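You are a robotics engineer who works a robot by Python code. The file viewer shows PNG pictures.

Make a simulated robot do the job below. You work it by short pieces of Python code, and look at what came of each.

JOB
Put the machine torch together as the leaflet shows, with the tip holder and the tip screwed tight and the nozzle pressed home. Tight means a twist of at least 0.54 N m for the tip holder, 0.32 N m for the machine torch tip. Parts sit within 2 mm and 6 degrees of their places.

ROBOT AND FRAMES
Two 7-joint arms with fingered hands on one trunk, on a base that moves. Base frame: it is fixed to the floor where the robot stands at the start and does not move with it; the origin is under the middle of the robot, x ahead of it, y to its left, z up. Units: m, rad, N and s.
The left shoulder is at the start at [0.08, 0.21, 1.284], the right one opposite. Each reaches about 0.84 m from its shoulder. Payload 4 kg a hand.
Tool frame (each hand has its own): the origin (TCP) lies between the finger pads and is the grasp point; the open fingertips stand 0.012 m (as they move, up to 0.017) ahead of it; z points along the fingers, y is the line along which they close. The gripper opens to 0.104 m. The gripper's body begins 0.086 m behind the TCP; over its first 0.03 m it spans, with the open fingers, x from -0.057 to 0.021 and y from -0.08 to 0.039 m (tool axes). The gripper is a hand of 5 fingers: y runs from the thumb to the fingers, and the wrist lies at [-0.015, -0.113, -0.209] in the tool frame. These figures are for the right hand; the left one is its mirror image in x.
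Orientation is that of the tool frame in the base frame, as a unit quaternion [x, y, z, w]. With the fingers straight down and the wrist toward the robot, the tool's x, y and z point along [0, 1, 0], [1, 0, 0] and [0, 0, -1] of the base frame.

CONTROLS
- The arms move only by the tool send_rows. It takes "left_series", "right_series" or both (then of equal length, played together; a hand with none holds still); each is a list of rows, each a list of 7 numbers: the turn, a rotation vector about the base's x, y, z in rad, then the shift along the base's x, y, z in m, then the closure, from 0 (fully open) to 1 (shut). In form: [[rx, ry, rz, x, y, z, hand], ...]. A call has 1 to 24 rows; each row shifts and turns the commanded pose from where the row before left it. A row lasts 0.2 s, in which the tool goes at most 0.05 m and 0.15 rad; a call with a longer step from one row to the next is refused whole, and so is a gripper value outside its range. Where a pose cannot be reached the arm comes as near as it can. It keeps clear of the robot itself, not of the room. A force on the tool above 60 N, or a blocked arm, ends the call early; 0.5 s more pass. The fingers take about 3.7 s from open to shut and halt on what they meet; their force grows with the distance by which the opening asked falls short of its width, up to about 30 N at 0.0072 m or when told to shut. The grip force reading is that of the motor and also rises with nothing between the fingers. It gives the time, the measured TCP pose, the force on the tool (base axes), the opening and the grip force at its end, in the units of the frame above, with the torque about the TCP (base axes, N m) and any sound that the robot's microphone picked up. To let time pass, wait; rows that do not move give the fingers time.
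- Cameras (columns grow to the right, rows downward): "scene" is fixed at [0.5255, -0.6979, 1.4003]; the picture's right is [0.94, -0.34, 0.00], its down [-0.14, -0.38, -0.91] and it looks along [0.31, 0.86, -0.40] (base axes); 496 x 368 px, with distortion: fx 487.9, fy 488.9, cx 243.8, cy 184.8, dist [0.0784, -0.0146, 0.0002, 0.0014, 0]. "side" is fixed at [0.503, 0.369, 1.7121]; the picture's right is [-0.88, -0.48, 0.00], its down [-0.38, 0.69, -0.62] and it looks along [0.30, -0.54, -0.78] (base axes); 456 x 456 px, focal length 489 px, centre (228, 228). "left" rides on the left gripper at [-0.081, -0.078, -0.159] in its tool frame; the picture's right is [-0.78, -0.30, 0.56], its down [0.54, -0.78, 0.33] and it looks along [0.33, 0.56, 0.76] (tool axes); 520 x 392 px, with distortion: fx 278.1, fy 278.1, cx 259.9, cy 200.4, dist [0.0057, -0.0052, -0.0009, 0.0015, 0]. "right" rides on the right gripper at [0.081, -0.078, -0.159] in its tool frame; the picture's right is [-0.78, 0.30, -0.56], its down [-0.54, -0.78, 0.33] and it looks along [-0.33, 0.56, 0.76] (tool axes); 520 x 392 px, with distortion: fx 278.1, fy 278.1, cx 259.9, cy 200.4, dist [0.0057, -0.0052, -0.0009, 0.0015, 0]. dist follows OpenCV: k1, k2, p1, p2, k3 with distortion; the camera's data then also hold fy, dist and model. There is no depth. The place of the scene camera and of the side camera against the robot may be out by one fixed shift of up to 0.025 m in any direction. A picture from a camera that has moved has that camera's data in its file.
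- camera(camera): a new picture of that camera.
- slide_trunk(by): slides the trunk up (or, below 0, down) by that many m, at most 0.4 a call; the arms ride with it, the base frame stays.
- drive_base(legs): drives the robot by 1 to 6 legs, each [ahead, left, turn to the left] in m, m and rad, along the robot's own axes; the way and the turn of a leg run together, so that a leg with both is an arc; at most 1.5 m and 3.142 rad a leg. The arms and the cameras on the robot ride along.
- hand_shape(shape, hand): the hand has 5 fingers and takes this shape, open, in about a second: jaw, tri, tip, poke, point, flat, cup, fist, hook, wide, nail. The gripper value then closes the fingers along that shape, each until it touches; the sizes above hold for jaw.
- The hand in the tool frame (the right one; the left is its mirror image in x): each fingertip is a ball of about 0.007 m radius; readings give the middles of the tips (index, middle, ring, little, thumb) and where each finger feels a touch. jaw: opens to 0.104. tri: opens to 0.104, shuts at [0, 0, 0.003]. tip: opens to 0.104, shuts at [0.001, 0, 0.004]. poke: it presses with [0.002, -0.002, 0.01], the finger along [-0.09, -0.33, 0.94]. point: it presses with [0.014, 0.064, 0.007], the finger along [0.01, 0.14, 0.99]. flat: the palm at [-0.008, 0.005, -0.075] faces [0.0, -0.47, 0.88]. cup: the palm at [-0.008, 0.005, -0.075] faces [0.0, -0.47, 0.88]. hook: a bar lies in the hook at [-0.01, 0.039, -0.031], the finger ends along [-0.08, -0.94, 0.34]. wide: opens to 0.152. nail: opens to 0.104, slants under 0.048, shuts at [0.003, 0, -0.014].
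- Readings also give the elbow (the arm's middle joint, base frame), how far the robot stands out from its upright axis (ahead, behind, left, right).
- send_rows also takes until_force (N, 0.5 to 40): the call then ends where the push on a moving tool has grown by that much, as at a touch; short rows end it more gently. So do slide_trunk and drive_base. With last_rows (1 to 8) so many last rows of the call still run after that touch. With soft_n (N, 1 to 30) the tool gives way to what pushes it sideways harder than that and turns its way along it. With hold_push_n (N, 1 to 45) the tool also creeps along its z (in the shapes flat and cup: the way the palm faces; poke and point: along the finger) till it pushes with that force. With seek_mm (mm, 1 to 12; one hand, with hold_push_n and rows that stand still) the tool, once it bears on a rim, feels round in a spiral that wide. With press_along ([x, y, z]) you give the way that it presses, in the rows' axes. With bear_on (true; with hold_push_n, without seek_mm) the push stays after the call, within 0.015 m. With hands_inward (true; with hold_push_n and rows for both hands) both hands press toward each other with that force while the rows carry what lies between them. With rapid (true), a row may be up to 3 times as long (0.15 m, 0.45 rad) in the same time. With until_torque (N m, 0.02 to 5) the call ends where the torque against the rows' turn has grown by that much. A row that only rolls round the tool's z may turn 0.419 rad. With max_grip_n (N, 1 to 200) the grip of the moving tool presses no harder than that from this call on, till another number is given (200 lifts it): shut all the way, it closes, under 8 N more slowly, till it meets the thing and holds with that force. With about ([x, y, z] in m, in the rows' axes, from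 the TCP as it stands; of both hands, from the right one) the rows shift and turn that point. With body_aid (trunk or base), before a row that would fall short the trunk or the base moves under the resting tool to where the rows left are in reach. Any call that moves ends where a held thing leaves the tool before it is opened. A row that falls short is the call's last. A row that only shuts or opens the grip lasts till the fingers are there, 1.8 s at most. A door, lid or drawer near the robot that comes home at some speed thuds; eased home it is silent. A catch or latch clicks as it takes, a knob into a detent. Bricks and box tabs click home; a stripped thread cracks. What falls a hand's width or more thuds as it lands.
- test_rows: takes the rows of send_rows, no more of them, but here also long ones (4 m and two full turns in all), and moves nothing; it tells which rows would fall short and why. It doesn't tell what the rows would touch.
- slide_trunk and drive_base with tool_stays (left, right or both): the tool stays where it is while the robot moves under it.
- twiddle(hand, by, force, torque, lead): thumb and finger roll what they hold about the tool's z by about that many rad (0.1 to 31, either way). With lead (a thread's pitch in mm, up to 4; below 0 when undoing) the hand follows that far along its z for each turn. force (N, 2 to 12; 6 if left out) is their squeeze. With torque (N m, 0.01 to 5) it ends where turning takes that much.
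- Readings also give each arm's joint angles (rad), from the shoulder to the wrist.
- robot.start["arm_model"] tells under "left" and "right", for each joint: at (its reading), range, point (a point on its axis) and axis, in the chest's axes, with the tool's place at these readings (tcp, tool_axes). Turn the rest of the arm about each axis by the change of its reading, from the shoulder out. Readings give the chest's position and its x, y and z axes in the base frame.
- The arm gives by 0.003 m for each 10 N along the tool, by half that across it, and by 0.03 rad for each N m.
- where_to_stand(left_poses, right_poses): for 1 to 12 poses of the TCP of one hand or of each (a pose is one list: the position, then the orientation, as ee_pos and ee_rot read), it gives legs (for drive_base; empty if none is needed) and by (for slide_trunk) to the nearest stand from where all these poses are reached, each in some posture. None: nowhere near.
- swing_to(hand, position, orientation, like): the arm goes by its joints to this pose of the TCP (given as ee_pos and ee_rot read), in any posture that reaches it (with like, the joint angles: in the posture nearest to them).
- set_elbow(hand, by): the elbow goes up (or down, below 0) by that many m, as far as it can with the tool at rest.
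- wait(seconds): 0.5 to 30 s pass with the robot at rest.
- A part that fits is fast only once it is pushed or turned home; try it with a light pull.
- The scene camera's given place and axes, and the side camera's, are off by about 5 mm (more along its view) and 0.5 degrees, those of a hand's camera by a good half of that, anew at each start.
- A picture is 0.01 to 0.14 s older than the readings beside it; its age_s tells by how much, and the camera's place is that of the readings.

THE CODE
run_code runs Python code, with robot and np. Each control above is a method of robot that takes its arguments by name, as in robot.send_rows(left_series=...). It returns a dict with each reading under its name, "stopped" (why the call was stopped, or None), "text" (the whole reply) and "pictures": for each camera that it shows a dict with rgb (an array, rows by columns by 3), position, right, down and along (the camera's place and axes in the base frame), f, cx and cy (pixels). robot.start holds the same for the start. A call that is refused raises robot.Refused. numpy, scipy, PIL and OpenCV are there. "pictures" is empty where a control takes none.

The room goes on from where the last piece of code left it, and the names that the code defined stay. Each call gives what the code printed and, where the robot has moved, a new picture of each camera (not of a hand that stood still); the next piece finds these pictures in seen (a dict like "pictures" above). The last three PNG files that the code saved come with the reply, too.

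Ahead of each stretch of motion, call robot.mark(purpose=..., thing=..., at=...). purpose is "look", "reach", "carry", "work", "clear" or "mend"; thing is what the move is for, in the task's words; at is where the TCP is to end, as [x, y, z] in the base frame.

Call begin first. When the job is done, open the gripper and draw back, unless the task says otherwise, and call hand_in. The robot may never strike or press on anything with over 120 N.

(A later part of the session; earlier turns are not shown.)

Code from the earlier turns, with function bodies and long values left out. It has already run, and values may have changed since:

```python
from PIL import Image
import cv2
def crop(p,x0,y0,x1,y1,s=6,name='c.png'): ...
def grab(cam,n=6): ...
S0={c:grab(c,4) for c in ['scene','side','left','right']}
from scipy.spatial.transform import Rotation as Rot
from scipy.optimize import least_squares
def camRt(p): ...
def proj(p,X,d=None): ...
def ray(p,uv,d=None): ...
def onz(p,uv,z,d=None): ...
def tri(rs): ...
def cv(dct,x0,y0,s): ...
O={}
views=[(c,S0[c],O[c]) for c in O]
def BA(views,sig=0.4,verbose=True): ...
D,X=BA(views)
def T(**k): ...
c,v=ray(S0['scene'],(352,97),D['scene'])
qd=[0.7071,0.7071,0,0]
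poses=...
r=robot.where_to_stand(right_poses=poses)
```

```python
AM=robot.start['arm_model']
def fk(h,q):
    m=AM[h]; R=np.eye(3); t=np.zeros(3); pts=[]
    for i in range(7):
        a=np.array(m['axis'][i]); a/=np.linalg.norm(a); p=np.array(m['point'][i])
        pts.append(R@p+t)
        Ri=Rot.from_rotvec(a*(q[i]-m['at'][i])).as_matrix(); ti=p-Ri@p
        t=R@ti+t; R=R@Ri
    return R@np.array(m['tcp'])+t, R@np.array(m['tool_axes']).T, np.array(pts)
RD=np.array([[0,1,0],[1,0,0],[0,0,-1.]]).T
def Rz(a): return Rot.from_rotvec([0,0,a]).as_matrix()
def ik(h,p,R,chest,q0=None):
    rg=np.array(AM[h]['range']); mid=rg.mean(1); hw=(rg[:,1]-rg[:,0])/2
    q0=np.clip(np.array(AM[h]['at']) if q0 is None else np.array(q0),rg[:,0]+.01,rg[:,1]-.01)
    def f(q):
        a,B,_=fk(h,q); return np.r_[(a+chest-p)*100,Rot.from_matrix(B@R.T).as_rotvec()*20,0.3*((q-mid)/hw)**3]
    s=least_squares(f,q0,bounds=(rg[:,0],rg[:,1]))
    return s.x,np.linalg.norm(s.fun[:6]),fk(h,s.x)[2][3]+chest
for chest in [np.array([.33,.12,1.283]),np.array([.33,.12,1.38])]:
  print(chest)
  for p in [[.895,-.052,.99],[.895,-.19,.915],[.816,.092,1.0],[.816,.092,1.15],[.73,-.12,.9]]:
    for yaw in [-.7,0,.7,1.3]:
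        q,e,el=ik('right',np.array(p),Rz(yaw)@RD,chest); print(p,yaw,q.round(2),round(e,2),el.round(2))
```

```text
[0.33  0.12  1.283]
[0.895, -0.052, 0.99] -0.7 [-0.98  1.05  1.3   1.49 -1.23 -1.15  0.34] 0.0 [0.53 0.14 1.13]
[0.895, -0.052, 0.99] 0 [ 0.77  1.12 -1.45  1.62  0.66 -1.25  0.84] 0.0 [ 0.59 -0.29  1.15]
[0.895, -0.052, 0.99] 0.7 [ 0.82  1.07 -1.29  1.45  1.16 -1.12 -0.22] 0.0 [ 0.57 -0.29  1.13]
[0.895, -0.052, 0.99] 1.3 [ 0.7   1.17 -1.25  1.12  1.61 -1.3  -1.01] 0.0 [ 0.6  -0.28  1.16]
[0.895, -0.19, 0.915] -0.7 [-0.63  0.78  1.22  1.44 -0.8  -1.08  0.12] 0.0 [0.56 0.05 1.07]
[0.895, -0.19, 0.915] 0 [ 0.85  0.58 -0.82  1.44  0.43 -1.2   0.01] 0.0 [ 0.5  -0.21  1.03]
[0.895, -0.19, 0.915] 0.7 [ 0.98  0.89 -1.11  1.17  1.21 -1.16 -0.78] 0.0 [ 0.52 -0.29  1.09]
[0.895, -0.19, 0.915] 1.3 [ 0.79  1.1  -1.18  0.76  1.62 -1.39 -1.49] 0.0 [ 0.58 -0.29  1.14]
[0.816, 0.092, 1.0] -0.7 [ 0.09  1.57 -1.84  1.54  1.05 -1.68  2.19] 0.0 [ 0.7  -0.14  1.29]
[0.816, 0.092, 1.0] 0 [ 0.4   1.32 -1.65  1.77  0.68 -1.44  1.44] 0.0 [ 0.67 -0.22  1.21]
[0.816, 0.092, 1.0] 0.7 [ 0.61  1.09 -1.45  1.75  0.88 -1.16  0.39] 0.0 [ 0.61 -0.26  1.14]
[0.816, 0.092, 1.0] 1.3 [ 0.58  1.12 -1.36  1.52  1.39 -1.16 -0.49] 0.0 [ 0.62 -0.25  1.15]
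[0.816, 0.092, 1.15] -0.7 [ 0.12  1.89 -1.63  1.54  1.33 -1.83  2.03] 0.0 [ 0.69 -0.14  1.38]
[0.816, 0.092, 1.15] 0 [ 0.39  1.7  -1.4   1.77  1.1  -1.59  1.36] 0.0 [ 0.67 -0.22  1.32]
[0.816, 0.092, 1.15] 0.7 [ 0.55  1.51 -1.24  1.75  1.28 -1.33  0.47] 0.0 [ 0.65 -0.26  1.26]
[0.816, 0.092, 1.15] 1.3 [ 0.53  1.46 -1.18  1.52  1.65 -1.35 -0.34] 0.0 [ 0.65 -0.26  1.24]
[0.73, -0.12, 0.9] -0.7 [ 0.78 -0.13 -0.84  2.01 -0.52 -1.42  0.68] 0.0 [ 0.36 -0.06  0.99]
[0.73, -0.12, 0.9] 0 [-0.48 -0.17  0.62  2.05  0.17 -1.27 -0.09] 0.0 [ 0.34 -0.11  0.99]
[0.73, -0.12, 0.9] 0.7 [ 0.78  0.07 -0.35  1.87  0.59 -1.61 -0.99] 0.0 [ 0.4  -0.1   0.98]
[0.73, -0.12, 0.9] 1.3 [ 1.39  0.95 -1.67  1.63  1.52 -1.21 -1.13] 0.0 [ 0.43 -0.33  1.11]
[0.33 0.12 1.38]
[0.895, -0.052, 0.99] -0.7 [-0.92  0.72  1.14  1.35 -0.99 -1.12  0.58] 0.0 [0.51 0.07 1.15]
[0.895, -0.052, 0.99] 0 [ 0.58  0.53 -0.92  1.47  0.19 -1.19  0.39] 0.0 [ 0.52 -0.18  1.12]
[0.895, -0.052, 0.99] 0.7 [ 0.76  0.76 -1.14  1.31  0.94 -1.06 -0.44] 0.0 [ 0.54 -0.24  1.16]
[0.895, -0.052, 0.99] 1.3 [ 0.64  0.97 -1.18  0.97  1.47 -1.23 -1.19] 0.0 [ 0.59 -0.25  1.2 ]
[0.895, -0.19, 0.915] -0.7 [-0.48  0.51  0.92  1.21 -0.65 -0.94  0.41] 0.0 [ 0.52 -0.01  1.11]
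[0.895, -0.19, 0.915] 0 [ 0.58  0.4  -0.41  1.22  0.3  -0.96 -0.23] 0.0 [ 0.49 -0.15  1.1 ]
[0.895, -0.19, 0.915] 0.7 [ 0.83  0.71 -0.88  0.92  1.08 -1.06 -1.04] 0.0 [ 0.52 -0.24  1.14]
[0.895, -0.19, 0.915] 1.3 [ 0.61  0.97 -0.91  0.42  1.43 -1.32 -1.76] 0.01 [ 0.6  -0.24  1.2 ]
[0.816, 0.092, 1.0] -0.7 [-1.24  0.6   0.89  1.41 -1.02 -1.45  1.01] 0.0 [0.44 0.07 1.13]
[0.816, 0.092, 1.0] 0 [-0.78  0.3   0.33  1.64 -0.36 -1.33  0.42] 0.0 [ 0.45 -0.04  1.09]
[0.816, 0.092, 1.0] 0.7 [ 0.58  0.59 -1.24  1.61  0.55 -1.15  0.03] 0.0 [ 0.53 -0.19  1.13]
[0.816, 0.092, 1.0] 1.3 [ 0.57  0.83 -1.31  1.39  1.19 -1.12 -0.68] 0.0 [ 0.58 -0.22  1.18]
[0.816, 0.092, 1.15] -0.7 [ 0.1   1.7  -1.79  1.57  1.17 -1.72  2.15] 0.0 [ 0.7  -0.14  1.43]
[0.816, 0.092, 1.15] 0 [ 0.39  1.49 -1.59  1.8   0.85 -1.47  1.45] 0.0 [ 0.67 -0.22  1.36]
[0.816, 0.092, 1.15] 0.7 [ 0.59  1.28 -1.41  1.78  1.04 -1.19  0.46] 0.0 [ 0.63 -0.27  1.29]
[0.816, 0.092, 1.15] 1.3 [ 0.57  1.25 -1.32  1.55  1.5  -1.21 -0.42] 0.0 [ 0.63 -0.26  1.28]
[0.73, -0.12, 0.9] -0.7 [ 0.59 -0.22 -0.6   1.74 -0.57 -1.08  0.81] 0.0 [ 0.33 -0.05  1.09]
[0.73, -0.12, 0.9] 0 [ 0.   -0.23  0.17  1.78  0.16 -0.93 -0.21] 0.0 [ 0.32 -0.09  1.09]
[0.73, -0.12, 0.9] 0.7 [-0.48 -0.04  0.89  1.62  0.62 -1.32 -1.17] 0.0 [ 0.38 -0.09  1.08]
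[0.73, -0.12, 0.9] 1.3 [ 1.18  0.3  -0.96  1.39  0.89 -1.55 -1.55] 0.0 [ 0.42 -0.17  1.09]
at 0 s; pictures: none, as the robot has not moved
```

```python
print('vise jaw',T(side=(350,170),right=(247,237)),T(side=(419,192),right=(216,330)))
robot.mark(purpose='reach',thing='liner',at=[0.84,-0.13,1.222])
r=robot.drive_base(legs=[[0.31,0.13,0]]); print(r['text'])
r=robot.hand_shape(shape='tip',hand='right'); print(r['text'])
L=r
```

```text
vise jaw (array([ 0.6336, -0.3323,  1.0385]), [0.0019, 0.0019]) (array([ 0.5016, -0.3347,  1.0437]), [0.0012, 0.0012])
t: 3.1
left_ee_pos: [0.8713, 0.3333, 1.1689]
left_ee_rot: [0.709, 0.706, 0.0, 0.0]
left_ft_force: [0.6, -1.0, 0.2]
left_torque: [0.0, 0.01, 0.01]
left_finger_gap: 0.1035
left_finger_force: 0.1
left_shape: jaw
left_fingertips: [[-0.0055, 0.0579, 0.0028], [0.0114, 0.0592, 0.0043], [0.028, 0.0596, -0.0004], [0.0434, 0.0574, -0.0194], [0.0003, -0.0594, 0.0027]]
left_joint angles: [0.068, 0.998, -0.051, 1.663, 0.065, -2.014, 0.021]
left_elbow: [0.6338, 0.3567, 1.1036]
right_ee_pos: [0.8406, -0.1315, 1.2209]
right_ee_rot: [0.709, 0.705, 0.0, -0.002]
right_ft_force: [-0.2, -0.3, 0.4]
right_torque: [0.01, -0.01, -0.01]
right_finger_gap: 0.1037
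right_finger_force: 0.0
right_shape: jaw
right_fingertips: [[0.0056, 0.0581, 0.0028], [-0.0116, 0.0585, 0.0038], [-0.0278, 0.0591, 0.0], [-0.043, 0.0569, -0.0186], [0.0005, -0.0585, 0.0017]]
right_joint angles: [0.6, 1.239, -0.508, 1.682, 0.709, -2.018, 0.339]
right_elbow: [0.6148, -0.2466, 1.1705]
trunk travel left (down, up): [-0.659, 0.181]
robot x, y, heading: [0.3093, 0.1316, -0.003]
stands out: [0.636, 0.27, 0.278, 0.447]
chest position: [0.3157, 0.1295, 1.2838]
chest axes: [[1.0, -0.0034, -0.0033], [0.0034, 1.0, 0.0003], [0.0033, -0.0003, 1.0]]
t: 4.0
left_ee_pos: [0.871, 0.3331, 1.1689]
left_ee_rot: [0.709, 0.706, 0.0, 0.0]
left_ft_force: [-0.3, 0.2, 0.5]
left_torque: [0.0, 0.01, 0.01]
left_finger_gap: 0.1035
left_finger_force: 0.1
left_shape: jaw
left_fingertips: [[-0.0055, 0.0579, 0.0028], [0.0114, 0.0592, 0.0043], [0.028, 0.0596, -0.0004], [0.0434, 0.0574, -0.0194], [0.0003, -0.0594, 0.0027]]
left_joint angles: [0.068, 0.998, -0.051, 1.663, 0.065, -2.012, 0.021]
left_elbow: [0.6322, 0.3561, 1.1051]
right_ee_pos: [0.8403, -0.1319, 1.221]
right_ee_rot: [0.709, 0.705, 0.0, -0.002]
right_ft_force: [0.5, -1.0, 0.4]
right_torque: [-0.02, -0.01, 0.03]
right_finger_gap: 0.0977
right_finger_force: 0.0
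right_shape: tip
right_fingertips: [[-0.0001, 0.0575, 0.0021], [-0.0092, -0.0028, -0.043], [-0.0245, -0.0075, -0.0512], [-0.0369, -0.0096, -0.0555], [0.0005, -0.0585, 0.0017]]
right_joint angles: [0.6, 1.239, -0.508, 1.682, 0.707, -2.016, 0.34]
right_elbow: [0.6148, -0.2466, 1.1705]
trunk travel left (down, up): [-0.659, 0.181]
robot x, y, heading: [0.3093, 0.1316, -0.003]
stands out: [0.635, 0.27, 0.278, 0.447]
chest position: [0.3153, 0.1293, 1.2838]
chest axes: [[1.0, -0.0035, -0.003], [0.0035, 1.0, 0.0004], [0.0029, -0.0004, 1.0]]
at 4 s; pictures: scene, right, left, side
```

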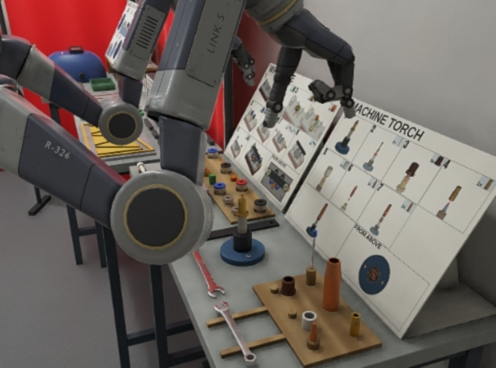

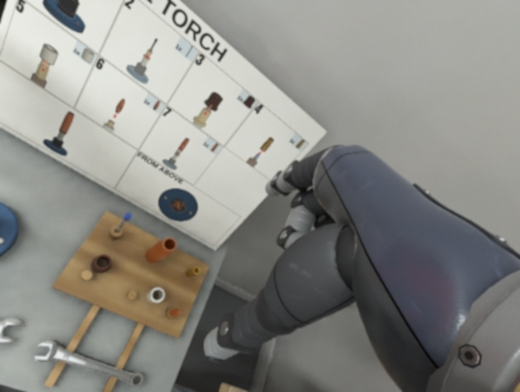

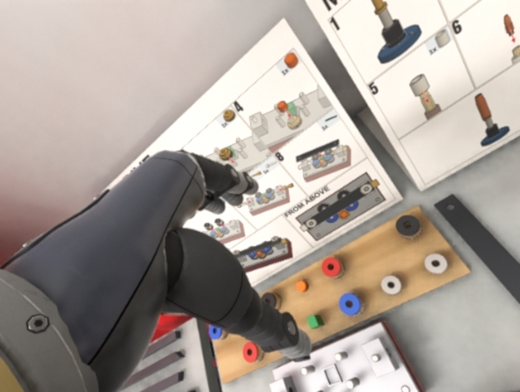

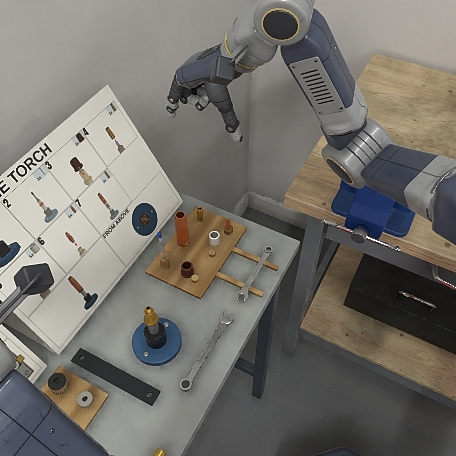

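```python
S1={c:grab(c,4) for c in ['scene','side','left','right']}
def rect(p,d,name):
    o=np.array([1.117,0.21,1.145]); ex=np.array([0,-1,0.]); ey=np.array([0.957-1.115,0,0.889-1.143]); ey/=np.linalg.norm(ey)
    u,v=np.meshgrid(np.arange(0,0.44,0.0003),np.arange(0,0.305,0.0003))
    uv=proj(p,o+u.reshape(-1,1)*ex+v.reshape(-1,1)*ey,d).astype(np.float32)-0.5
    Image.fromarray(cv2.remap(p['rgb'],uv[:,0].reshape(u.shape),uv[:,1].reshape(u.shape),cv2.INTER_CUBIC)).save(name)
rect(S1['right'],D['right'],'a.png'); rect(S1['left'],D['left'],'b.png')
crop(S1['right'],25,200,215,392,7,'c.png')
```

```text
at 7 s; pictures: a.png, b.png, c.png
```

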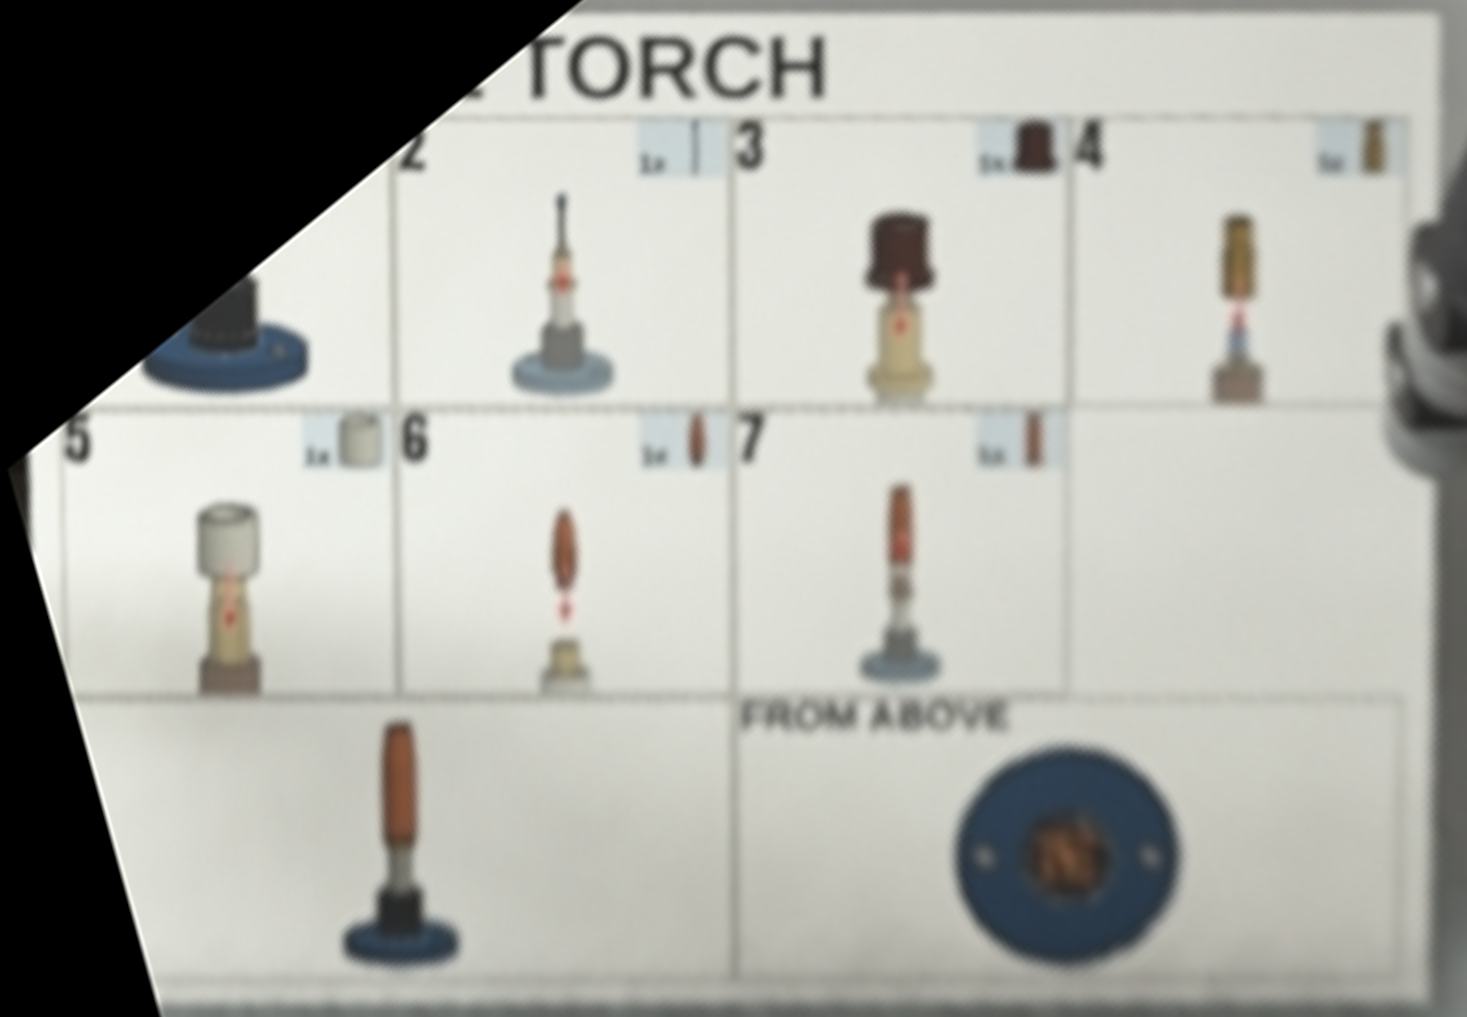

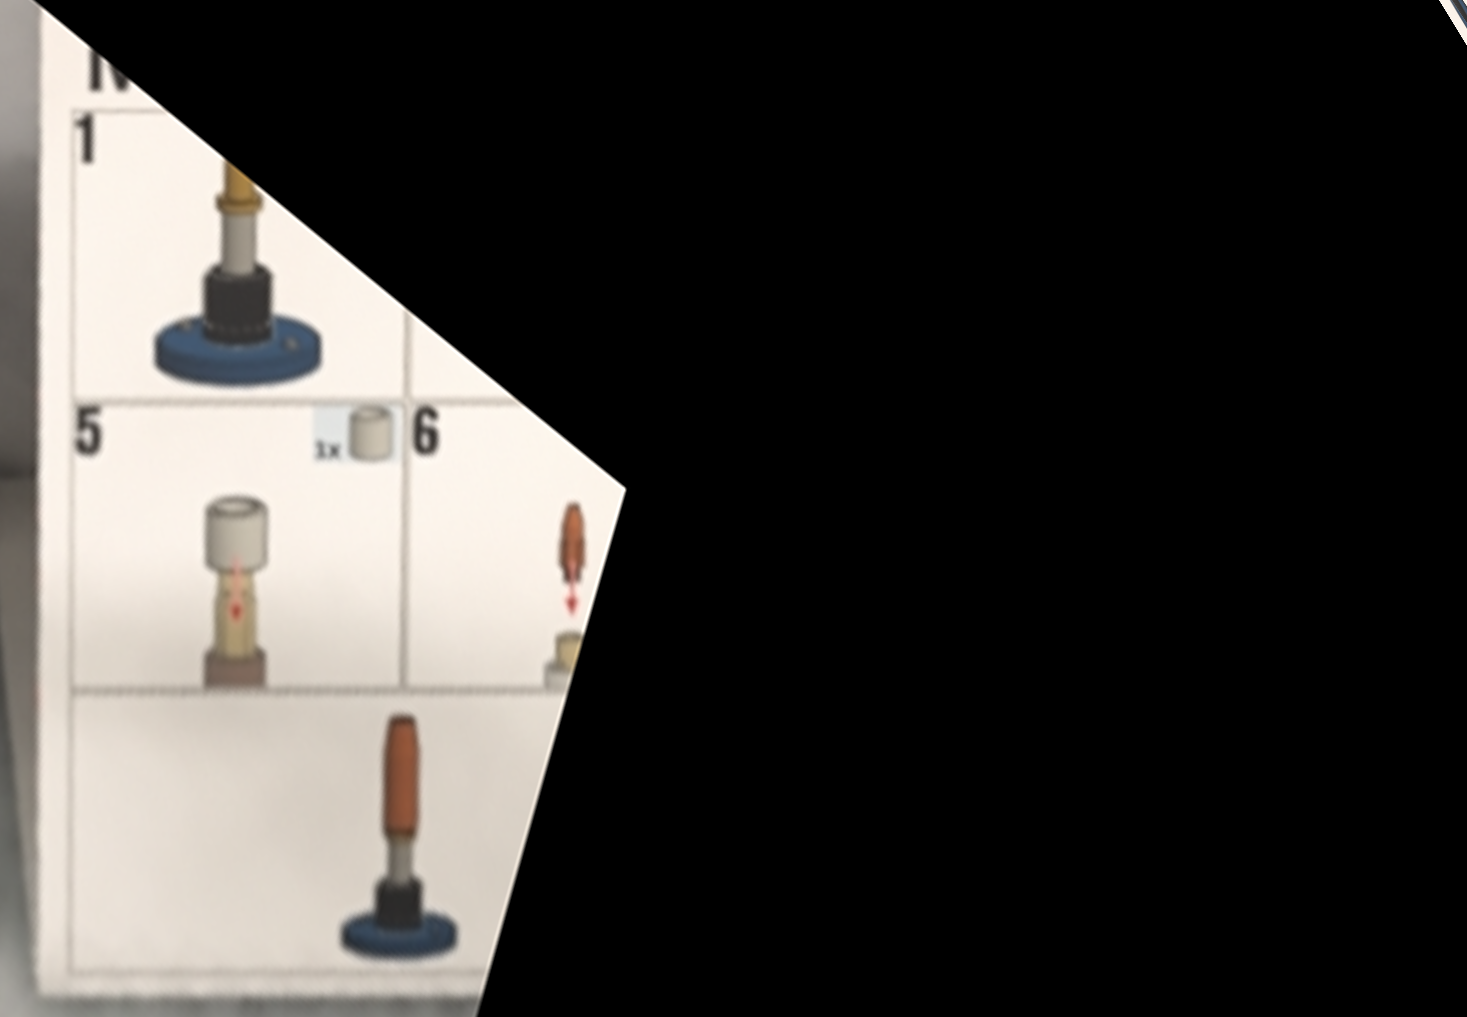

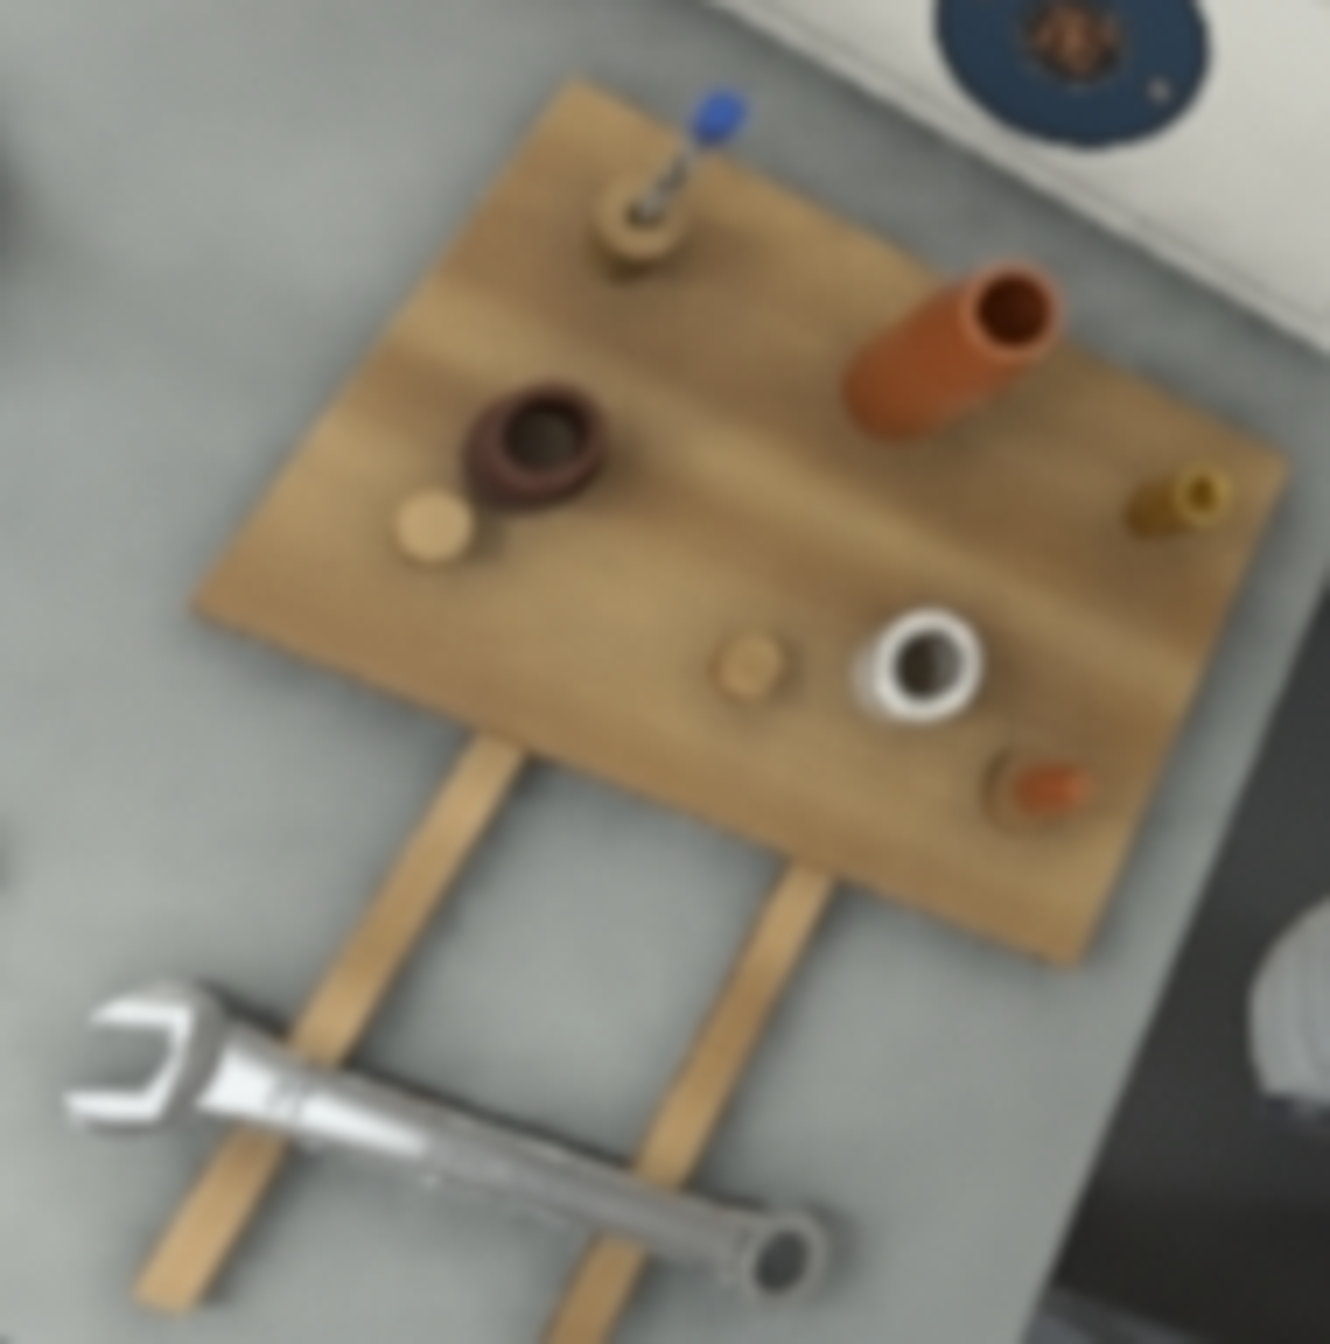

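```python
O1=cv(dict(lhead=(719,117),lhold=(643,214),ins=(547,437),noz=(1013,310),dif=(927,664),tip=(1078,780),th=(1201,493),p1=(434,526),p2=(751,665),c1=(192,603),c2=(1073,970),c3=(1292,458),c4=(573,73),sring=(779,1257)),25,200,7)
views.append(('right',S1['right'],O1))
D,X=BA(views)
def pose(h='right',r=None):
    r=r or L; return np.array(r[h+'_ee_pos'],float),Rot.from_quat(r[h+'_ee_rot']).as_matrix()
G={'right':0.0,'left':0.0}
def show(r,h='right'):
    p,R=pose(h,r); rv=Rot.from_matrix(R@RD.T).as_rotvec()
    print('t',r.get('t'),'stop:',r['stopped'],'| p',p,'z-axis',R[:,2],'yaw %.3f'%np.arctan2(R[1,1],R[0,1]),'F',r[h+'_ft_force'],'T',r[h+'_torque'],'gap',r[h+'_finger_gap'],'gf',r[h+'_finger_force'])
    ft=r[h+'_fingertips']; print('  tips',ft[0],ft[4],'q',r[h+'_joint angles'],'elbow',r[h+'_elbow'])
    known=set(robot.start.keys())
    for l in r['text'].split('\n'):
        if l.split(':')[0] not in known: print('  >',l)
def plan(wps,R1=None,g=None,h='right',v=0.035,n=None,rfrac=(0,1),gfrac=(0,1),rnd=0.03):
    p0,R0=pose(h); P=[p0]+[np.array(w,float) for w in wps]
    pts=[P[0]]
    for i in range(1,len(P)-1):
        a,b,c=P[i-1],P[i],P[i+1]; la=np.linalg.norm(a-b); lc=np.linalg.norm(c-b)
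        A=b+(a-b)*min(rnd/la,.5); C=b+(c-b)*min(rnd/lc,.5)
        pts+=[(1-t)**2*A+2*t*(1-t)*b+t*t*C for t in np.linspace(0,1,9)]
    pts=np.array(pts+[P[-1]]); s=np.r_[0,np.cumsum(np.linalg.norm(np.diff(pts,axis=0),axis=1)+1e-9)]
    rv=np.zeros(3) if R1 is None else Rot.from_matrix(R1@R0.T).as_rotvec()
    g0=G[h]; g1=g0 if g is None else g
    if n is None: n=int(min(24,max(3,np.ceil(1.5*s[-1]/v),np.ceil(1.5*np.linalg.norm(rv)/(rfrac[1]-rfrac[0])/0.13),np.ceil(abs(g1-g0)*18))))
    t=np.linspace(0,1,n+1); u=t*t*(3-2*t)
    Q=np.array([np.interp(u*s[-1],s,pts[:,k]) for k in range(3)]).T
    ur=np.clip((u-rfrac[0])/(rfrac[1]-rfrac[0]),0,1); ug=np.clip((t-gfrac[0])/(gfrac[1]-gfrac[0]),0,1)
    return [[float(x) for x in np.r_[rv*(ur[i+1]-ur[i]),Q[i+1]-Q[i],g0+(g1-g0)*ug[i+1]]] for i in range(n)]
def send(rows,h='right',quiet=False,**k):
    global L
    r=robot.send_rows(**{h+'_series':[[float(x) for x in w] for w in rows]},**k); L=r; G[h]=rows[-1][6]
    if not quiet: show(r,h)
    return r
tgt=X['lhead']+[0,0,0.04]
rows=plan([tgt+[0,0,0.04],tgt],Rz(0.5)@RD,g=0.68)
print(robot.test_rows(right_series=rows)['text'])
robot.mark(purpose='reach',thing='liner',at=tgt.tolist())
r=send(rows)
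```

```text
scene [-0.0005 -0.0083 -0.0049  0.0065 -0.0021  0.0045]
side [-0.0017  0.0044 -0.0036 -0.0106 -0.001   0.0004]
right [ 0.0055 -0.0021  0.0023 -0.0002  0.001   0.0012]
left [-0.0012  0.0017 -0.0019 -0.001   0.0002 -0.0011]
b1 [0.8204 0.0597 0.8962] [0.0027 0.0028 0.0031] [0.09, 0.07, 0.06, 0.07]
b2 [0.8194 0.1256 0.8963] [0.0028 0.0028 0.0033] [0.1, 0.03, 0.09]
c1 [ 0.797  -0.0235  0.8855] [0.0027 0.0028 0.0029] [0.12, 0.37, 0.53, 0.36, 0.31]
c2 [ 0.798  -0.2222  0.8874] [0.0028 0.0029 0.0029] [0.35, 0.2, 0.17, 0.38]
c3 [ 0.927  -0.2209  0.8872] [0.0027 0.0029 0.0031] [0.25, 0.07, 0.24, 0.36]
c4 [ 0.9263 -0.0223  0.8857] [0.0028 0.0028 0.0032] [0.19, 0.21, 0.2, 0.47]
dif [ 0.84   -0.1543  0.9104] [0.0027 0.0028 0.0028] [0.22, 0.16, 0.2, 0.27, 0.25]
ins [ 0.848  -0.0607  0.9141] [0.0027 0.0028 0.0029] [0.34, 0.29, 0.58, 0.07, 0.31]
lhead [ 0.898  -0.0533  0.9895] [0.0026 0.0026 0.0029] [0.13, 0.21, 0.09, 0.17]
lhold [ 0.8963 -0.052   0.9178] [0.0027 0.0028 0.003 ] [0.29, 0.19, 1.18, 0.12, 0.15]
lring [0.731  0.1358 0.8889] [0.0028 0.0028 0.0033] [0.12, 0.1]
noz [ 0.8967 -0.1216  0.9772] [0.0026 0.0027 0.0029] [0.08, 0.08, 0.13, 0.07]
p1 [ 0.8263 -0.0524  0.8962] [0.0027 0.0028 0.0029] [0.05, 0.13, 0.21, 0.26, 0.24]
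p2 [ 0.8271 -0.1224  0.8956] [0.0027 0.0028 0.0028] [0.09, 0.12, 0.32, 0.23, 0.33]
sring [ 0.7298 -0.1869  0.8924] [0.0027 0.0028 0.0027] [0.1, 0.19, 0.13, 0.16]
th [ 0.8972 -0.1915  0.9236] [0.0027 0.0028 0.003 ] [0.06, 0.13, 0.1, 0.13]
tip [ 0.8278 -0.1917  0.9286] [0.0027 0.0028 0.0028] [0.16, 0.16, 0.47, 0.45]
torch [0.8192 0.0922 1.0086] [0.0027 0.0026 0.0029] [0.08, 0.16, 0.09]
every row is in reach
right fingertips at the last pose, as now bent (base frame): [[0.948, -0.025, 1.028], [0.898, -0.063, 1.076], [0.903, -0.078, 1.084], [0.906, -0.089, 1.091], [0.844, -0.082, 1.027]]
t 12.6 stop: None | p [ 0.8955 -0.0527  1.0292] z-axis [ 0.0024 -0.0038 -1.    ] yaw 0.505 F [-0.4, 0.0, -0.1] T [0.05, 0.0, 0.01] gap 0.0318 gf 0.1
  tips [-0.0001, 0.0238, 0.0043] [0.0001, -0.0242, 0.0026] q [0.623, 0.899, -0.84, 1.492, 0.796, -1.417, -0.122] elbow [0.565, -0.2265, 1.083]
  > right joints allow a turn about the tool's z of: [1.571, -1.745]
at 13 s; pictures: scene, right, side
```

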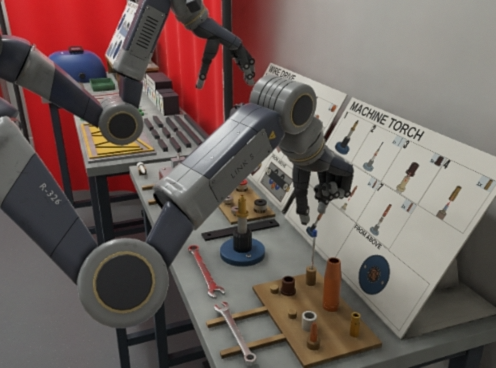

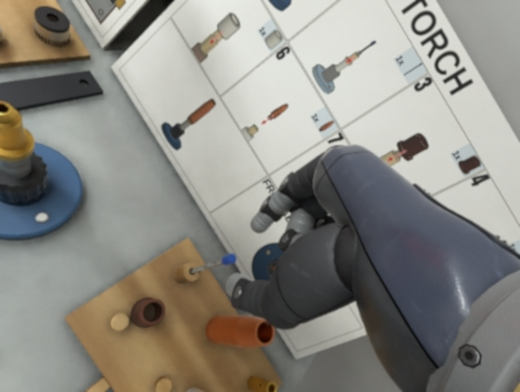

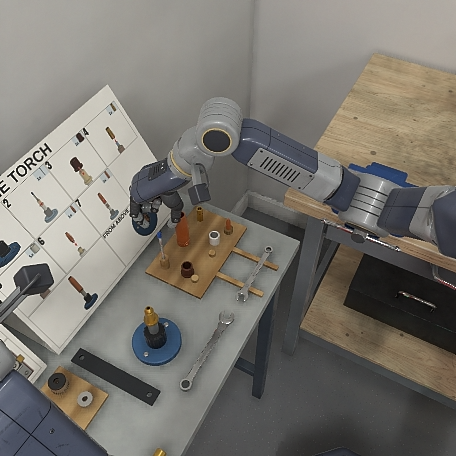

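```python
from PIL import ImageDraw
S2={c:grab(c,4) for c in ['scene','side','right']}
def tips(h='right',r=None):
    r=r or L; p,R=pose(h,r); f=np.array(r[h+'_fingertips']); return p+f[[0,4]]@R.T
def ov(p,d,x0,y0,x1,y1,s,name,pts=(),curves=(),balls=(),gain=1.0):
    a=np.clip(p['rgb'].astype(float)*gain,0,255).astype(np.uint8)
    im=Image.fromarray(a).crop((x0,y0,x1,y1)).resize((int((x1-x0)*s),int((y1-y0)*s)),Image.BICUBIC); dr=ImageDraw.Draw(im)
    for q in pts:
        u,v=(proj(p,q,d)[0]-[x0,y0])*s; dr.line([u-4,v,u+4,v],fill=(0,255,0)); dr.line([u,v-4,u,v+4],fill=(0,255,0))
    curves=list(curves)
    for q,rad in balls:
        w=q-p['position']; w/=np.linalg.norm(w); a=np.cross(w,[0,0,1.]); a/=np.linalg.norm(a); b=np.cross(w,a); t=np.linspace(0,2*np.pi,40)[:,None]
        curves.append(q+rad*(np.cos(t)*a+np.sin(t)*b))
    for c in curves:
        for u,v in (proj(p,c,d)-[x0,y0])*s: dr.ellipse([u-.8,v-.8,u+.8,v+.8],fill=(0,255,255))
    if name: im.save(name)
    return im
def circ(c,r,n=36): t=np.linspace(0,2*np.pi,n,endpoint=False); return np.array(c)+r*np.c_[np.cos(t),np.sin(t),0*t]
B=[(q,0.007) for q in tips()]; L2=L
ov(S2['right'],D['right'],55,200,300,392,6,'a.png',X.values(),balls=B)
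ov(S2['right'],D['right'],0,90,110,250,7,'b.png',X.values())
ov(S2['scene'],D['scene'],285,180,355,290,10,'c.png',X.values(),balls=B,gain=1.4)
```

```text
at 13 s; pictures: a.png, b.png, c.png
```

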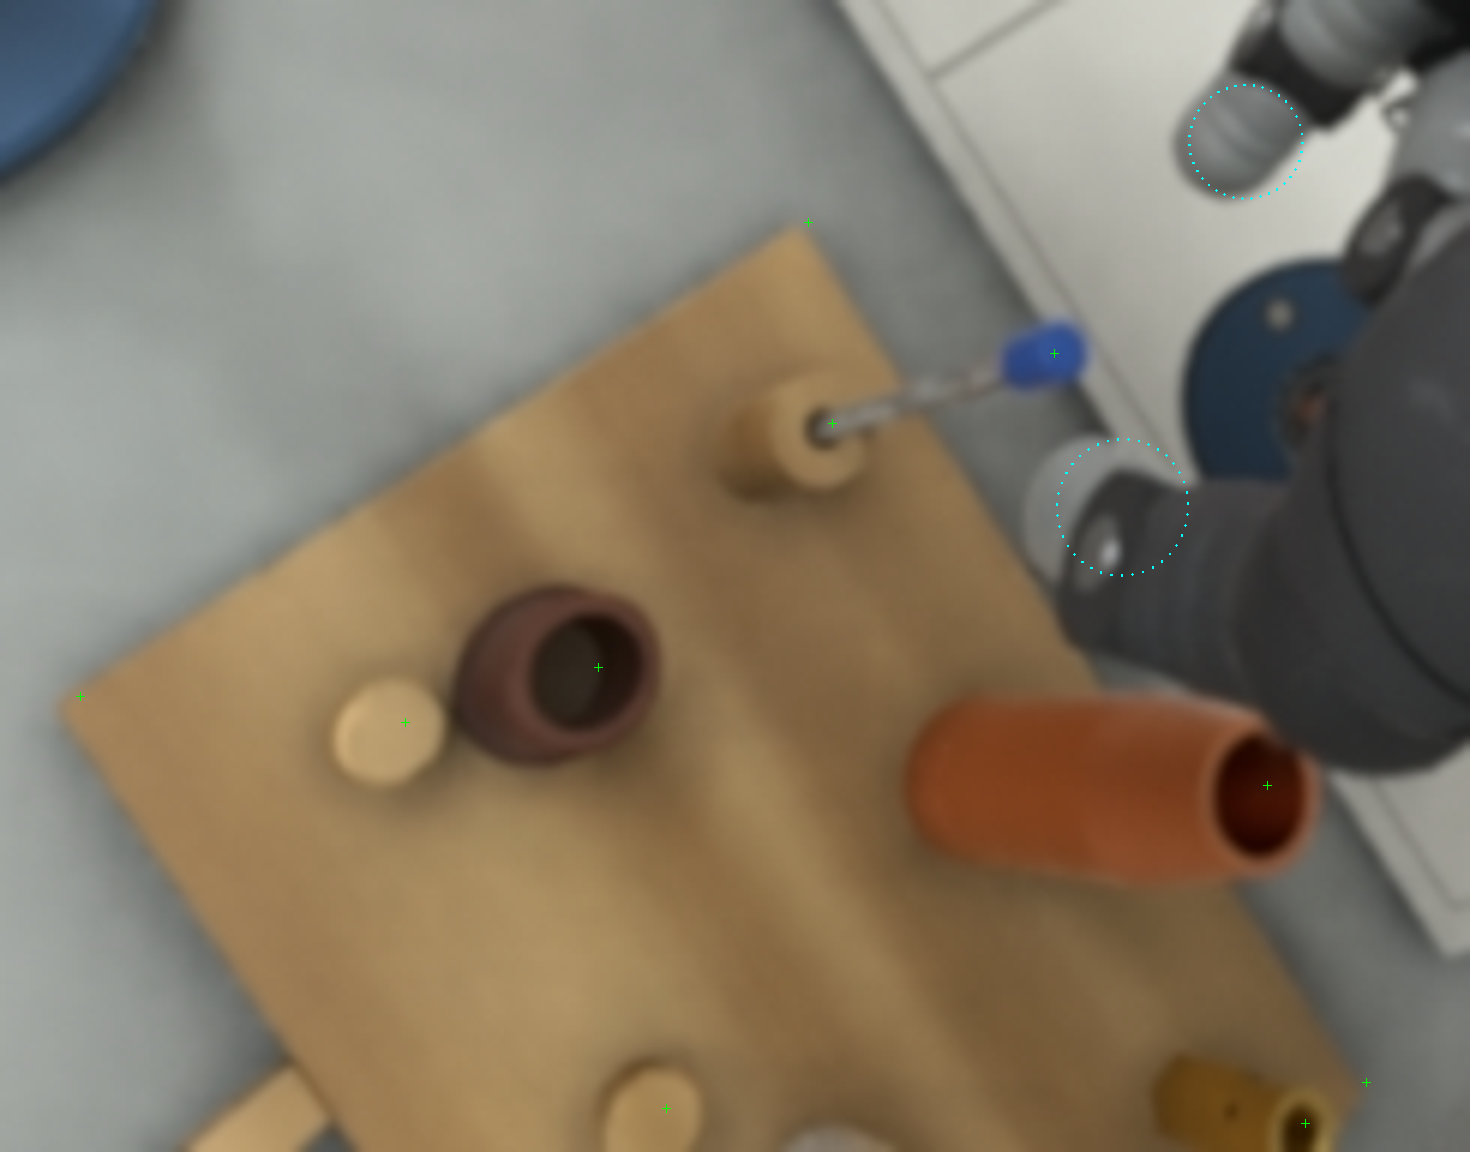

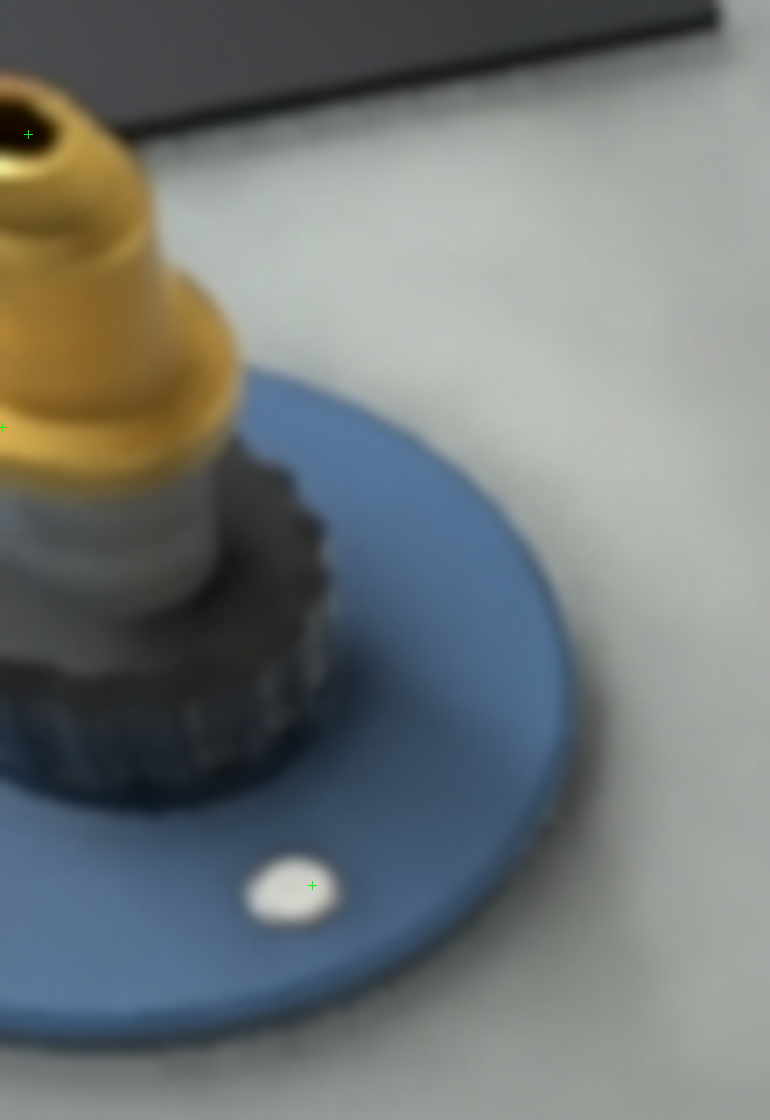

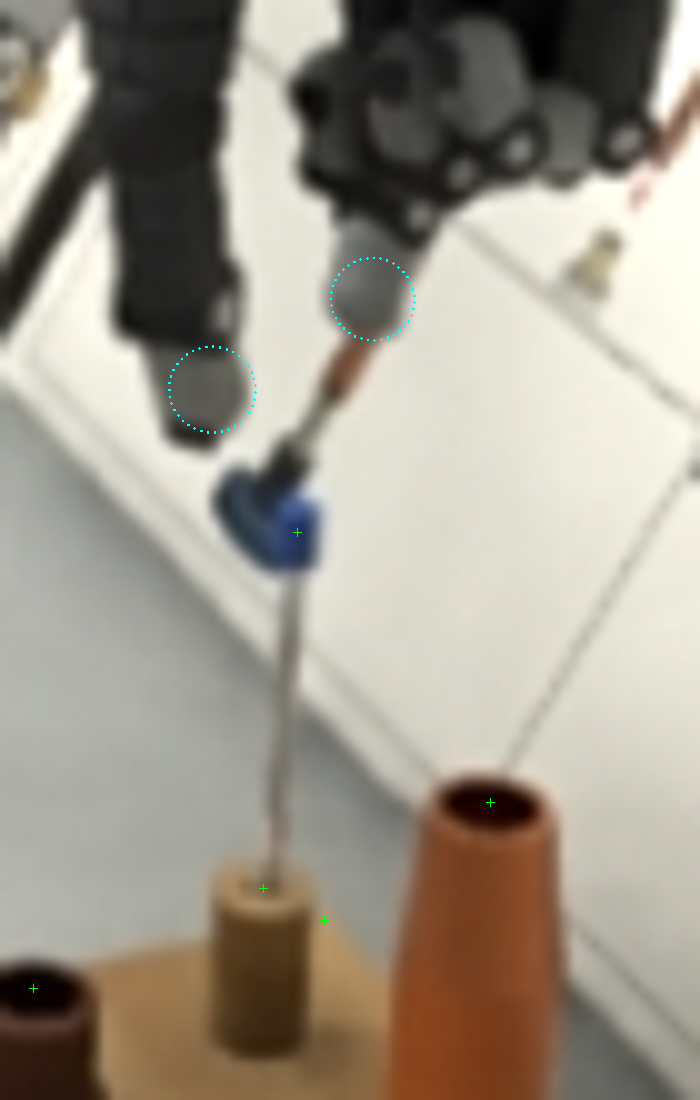

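```python
O2=cv(dict(lhead=(1044,356),lhold=(823,429),ins=(587,673),noz=(1260,795),th=(1301,1132),p1=(389,731),p2=(653,1120),c1=(58,707),c3=(1366,1088),c4=(802,224)),55,200,6)
O2.update(cv(dict(b1=(292,891),torch=(10,125)),0,90,7))
views.append(('right',S2['right'],O2))
tp=tips(r=L2)
KN=[('right',S2['right'],tp[0],(55+1234/6,200+141/6),0.7),('right',S2['right'],tp[1],(55+1103/6,200+510/6),1.5),('scene',S2['scene'],tp[0],(285+36.8,180+29.6),0.4),('scene',S2['scene'],tp[1],(285+20.4,180+39.0),0.4)]
def BA(views,sig=0.35,verbose=True):
    cams=['scene','side','right','left']
    names=sorted({k for _,_,o in views for k in o if sum(k in oo for _,_,oo in views)>1})
    X0=np.array([tri([ray(p,o[n],D[c]) for c,p,o in views if n in o]) for n in names]); nv=len(views); n0=24+6*nv
    pr={'scene':[.009]*3+[.015]*3,'side':[.009]*3+[.015]*3,'right':[.005]*3+[.003]*3,'left':[.005]*3+[.003]*3}
    def res(x):
        D={c:x[6*i:6*i+6] for i,c in enumerate(cams)}; E=x[24:n0].reshape(-1,6); X=x[n0:].reshape(-1,3); r=[]
        for j,(c,p,o) in enumerate(views):
            ids=[i for i,n in enumerate(names) if n in o]
            r.append(((proj(p,X[ids],D[c]+E[j])-np.array([o[names[i]] for i in ids]))/sig).ravel())
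            r.append(E[j]/([.0012]*3+[.0004 if j>3 else .001]*3 if c in('left','right') else [1e-5]*6))
        for c,p,q,uv,s in KN: r.append((proj(p,q,D[c])[0]-uv)/s)
        for c in cams: r.append(D[c]/pr[c])
        return np.concatenate(r)
    s=least_squares(res,np.r_[np.concatenate([D[c] for c in cams]),np.zeros(6*nv),X0.ravel()],loss='soft_l1',f_scale=2,x_scale=0.001)
    Dn={c:s.x[6*i:6*i+6] for i,c in enumerate(cams)}; X=dict(zip(names,s.x[n0:].reshape(-1,3))); E=s.x[24:n0].reshape(-1,6)
    C=np.sqrt(np.diag(np.linalg.inv(s.jac.T@s.jac)))
    if verbose:
        for c in cams: print(c,Dn[c])
        print(E[2:])
        for i,n in enumerate(names): print(n,X[n],C[n0+3*i:n0+3+3*i],[round(float(np.linalg.norm(proj(p,X[n],Dn[c]+E[j])[0]-o[n])),2) for j,(c,p,o) in enumerate(views) if n in o])
        print([(proj(p,q,Dn[c])[0]-uv).round(2) for c,p,q,uv,s in KN])
    return Dn,X
D,X=BA(views)
p,R=pose(); Rc,cc=camRt(S2['right']); print(R.T@(cc-p),Rc@R)
p,R=pose(r=robot.start); Rc,cc=camRt(S0['right']); print(R.T@(cc-p),Rc@R)
ov(S2['side'],D['side'],125,185,205,285,10,'a.png',X.values(),balls=B,gain=1.4)
```

```text
scene [ 0.0017 -0.0046 -0.0068  0.0107 -0.0039  0.0052]
side [-0.0011  0.0035 -0.0003 -0.0118 -0.0027  0.0019]
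right [0.0023 0.0003 0.004  0.0018 0.002  0.003 ]
left [ 0.0001  0.0013 -0.0009 -0.0003 -0.0011 -0.0013]
[[-0.     -0.0004  0.0002  0.0001 -0.0001  0.0005]
 [ 0.      0.0001 -0.0001 -0.     -0.0001 -0.0001]
 [ 0.0005  0.0011  0.0002 -0.0001  0.     -0.0003]
 [-0.0001 -0.0006 -0.0002  0.0001  0.0001  0.0003]]
b1 [0.8204 0.0583 0.8966] [0.0007 0.0008 0.0011] [0.12, 0.17, 0.14, 0.15, 0.25]
b2 [0.8194 0.1244 0.8968] [0.001  0.001  0.0014] [0.08, 0.0, 0.08]
c1 [ 0.7969 -0.0246  0.8864] [0.0007 0.0008 0.0011] [0.35, 0.17, 0.5, 0.24, 0.64, 0.37]
c2 [ 0.7988 -0.2229  0.8881] [0.0009 0.0009 0.0012] [0.33, 0.12, 0.21, 0.33]
c3 [ 0.928  -0.2213  0.8876] [0.001  0.0009 0.0011] [0.57, 0.26, 0.23, 0.14, 0.5]
c4 [ 0.9266 -0.023   0.8863] [0.0009 0.0008 0.0013] [0.28, 0.18, 0.33, 0.42, 0.23]
dif [ 0.8405 -0.1551  0.9109] [0.0008 0.0008 0.001 ] [0.22, 0.18, 0.21, 0.24, 0.26]
ins [ 0.8484 -0.0616  0.9145] [0.0007 0.0007 0.001 ] [0.34, 0.3, 0.58, 0.07, 0.43, 0.09]
lhead [ 0.8984 -0.0541  0.9895] [0.0006 0.0006 0.0008] [0.13, 0.12, 0.09, 0.19, 0.11]
lhold [ 0.8965 -0.0529  0.918 ] [0.0007 0.0007 0.001 ] [0.33, 0.25, 1.01, 0.21, 0.21, 0.05]
lring [0.7311 0.1345 0.8894] [0.0011 0.0012 0.0016] [0.13, 0.11]
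noz [ 0.897  -0.1225  0.9775] [0.0007 0.0006 0.0008] [0.13, 0.23, 0.2, 0.03, 0.16]
p1 [ 0.8264 -0.0534  0.8967] [0.0007 0.0007 0.001 ] [0.08, 0.16, 0.12, 0.31, 0.31, 0.19]
p2 [ 0.8275 -0.1232  0.8961] [0.0007 0.0008 0.001 ] [0.11, 0.15, 0.39, 0.21, 0.31, 0.15]
sring [ 0.7307 -0.1879  0.8932] [0.0009 0.0009 0.0012] [0.15, 0.15, 0.23, 0.21]
th [ 0.898  -0.192   0.9239] [0.0008 0.0008 0.001 ] [0.0, 0.19, 0.12, 0.18, 0.12]
tip [ 0.8286 -0.1925  0.9291] [0.0008 0.0008 0.0011] [0.19, 0.19, 0.53, 0.44]
torch [0.8202 0.0911 1.0085] [0.0007 0.0009 0.0009] [0.39, 0.2, 0.26, 0.18]
[array([-0.12, -0.14]), array([ 0.43, -0.34]), array([-0.07,  0.16]), array([ 0.19, -0.12])]
[ 0.0816 -0.0772 -0.1586] [[-0.7748  0.2966 -0.5583]
 [-0.536  -0.7764  0.3315]
 [-0.3351  0.5561  0.7606]]
[ 0.0815 -0.0791 -0.158 ] [[-0.7757  0.295  -0.5579]
 [-0.535  -0.7762  0.3335]
 [-0.3347  0.5572  0.76  ]]
at 13 s; pictures: a.png
```

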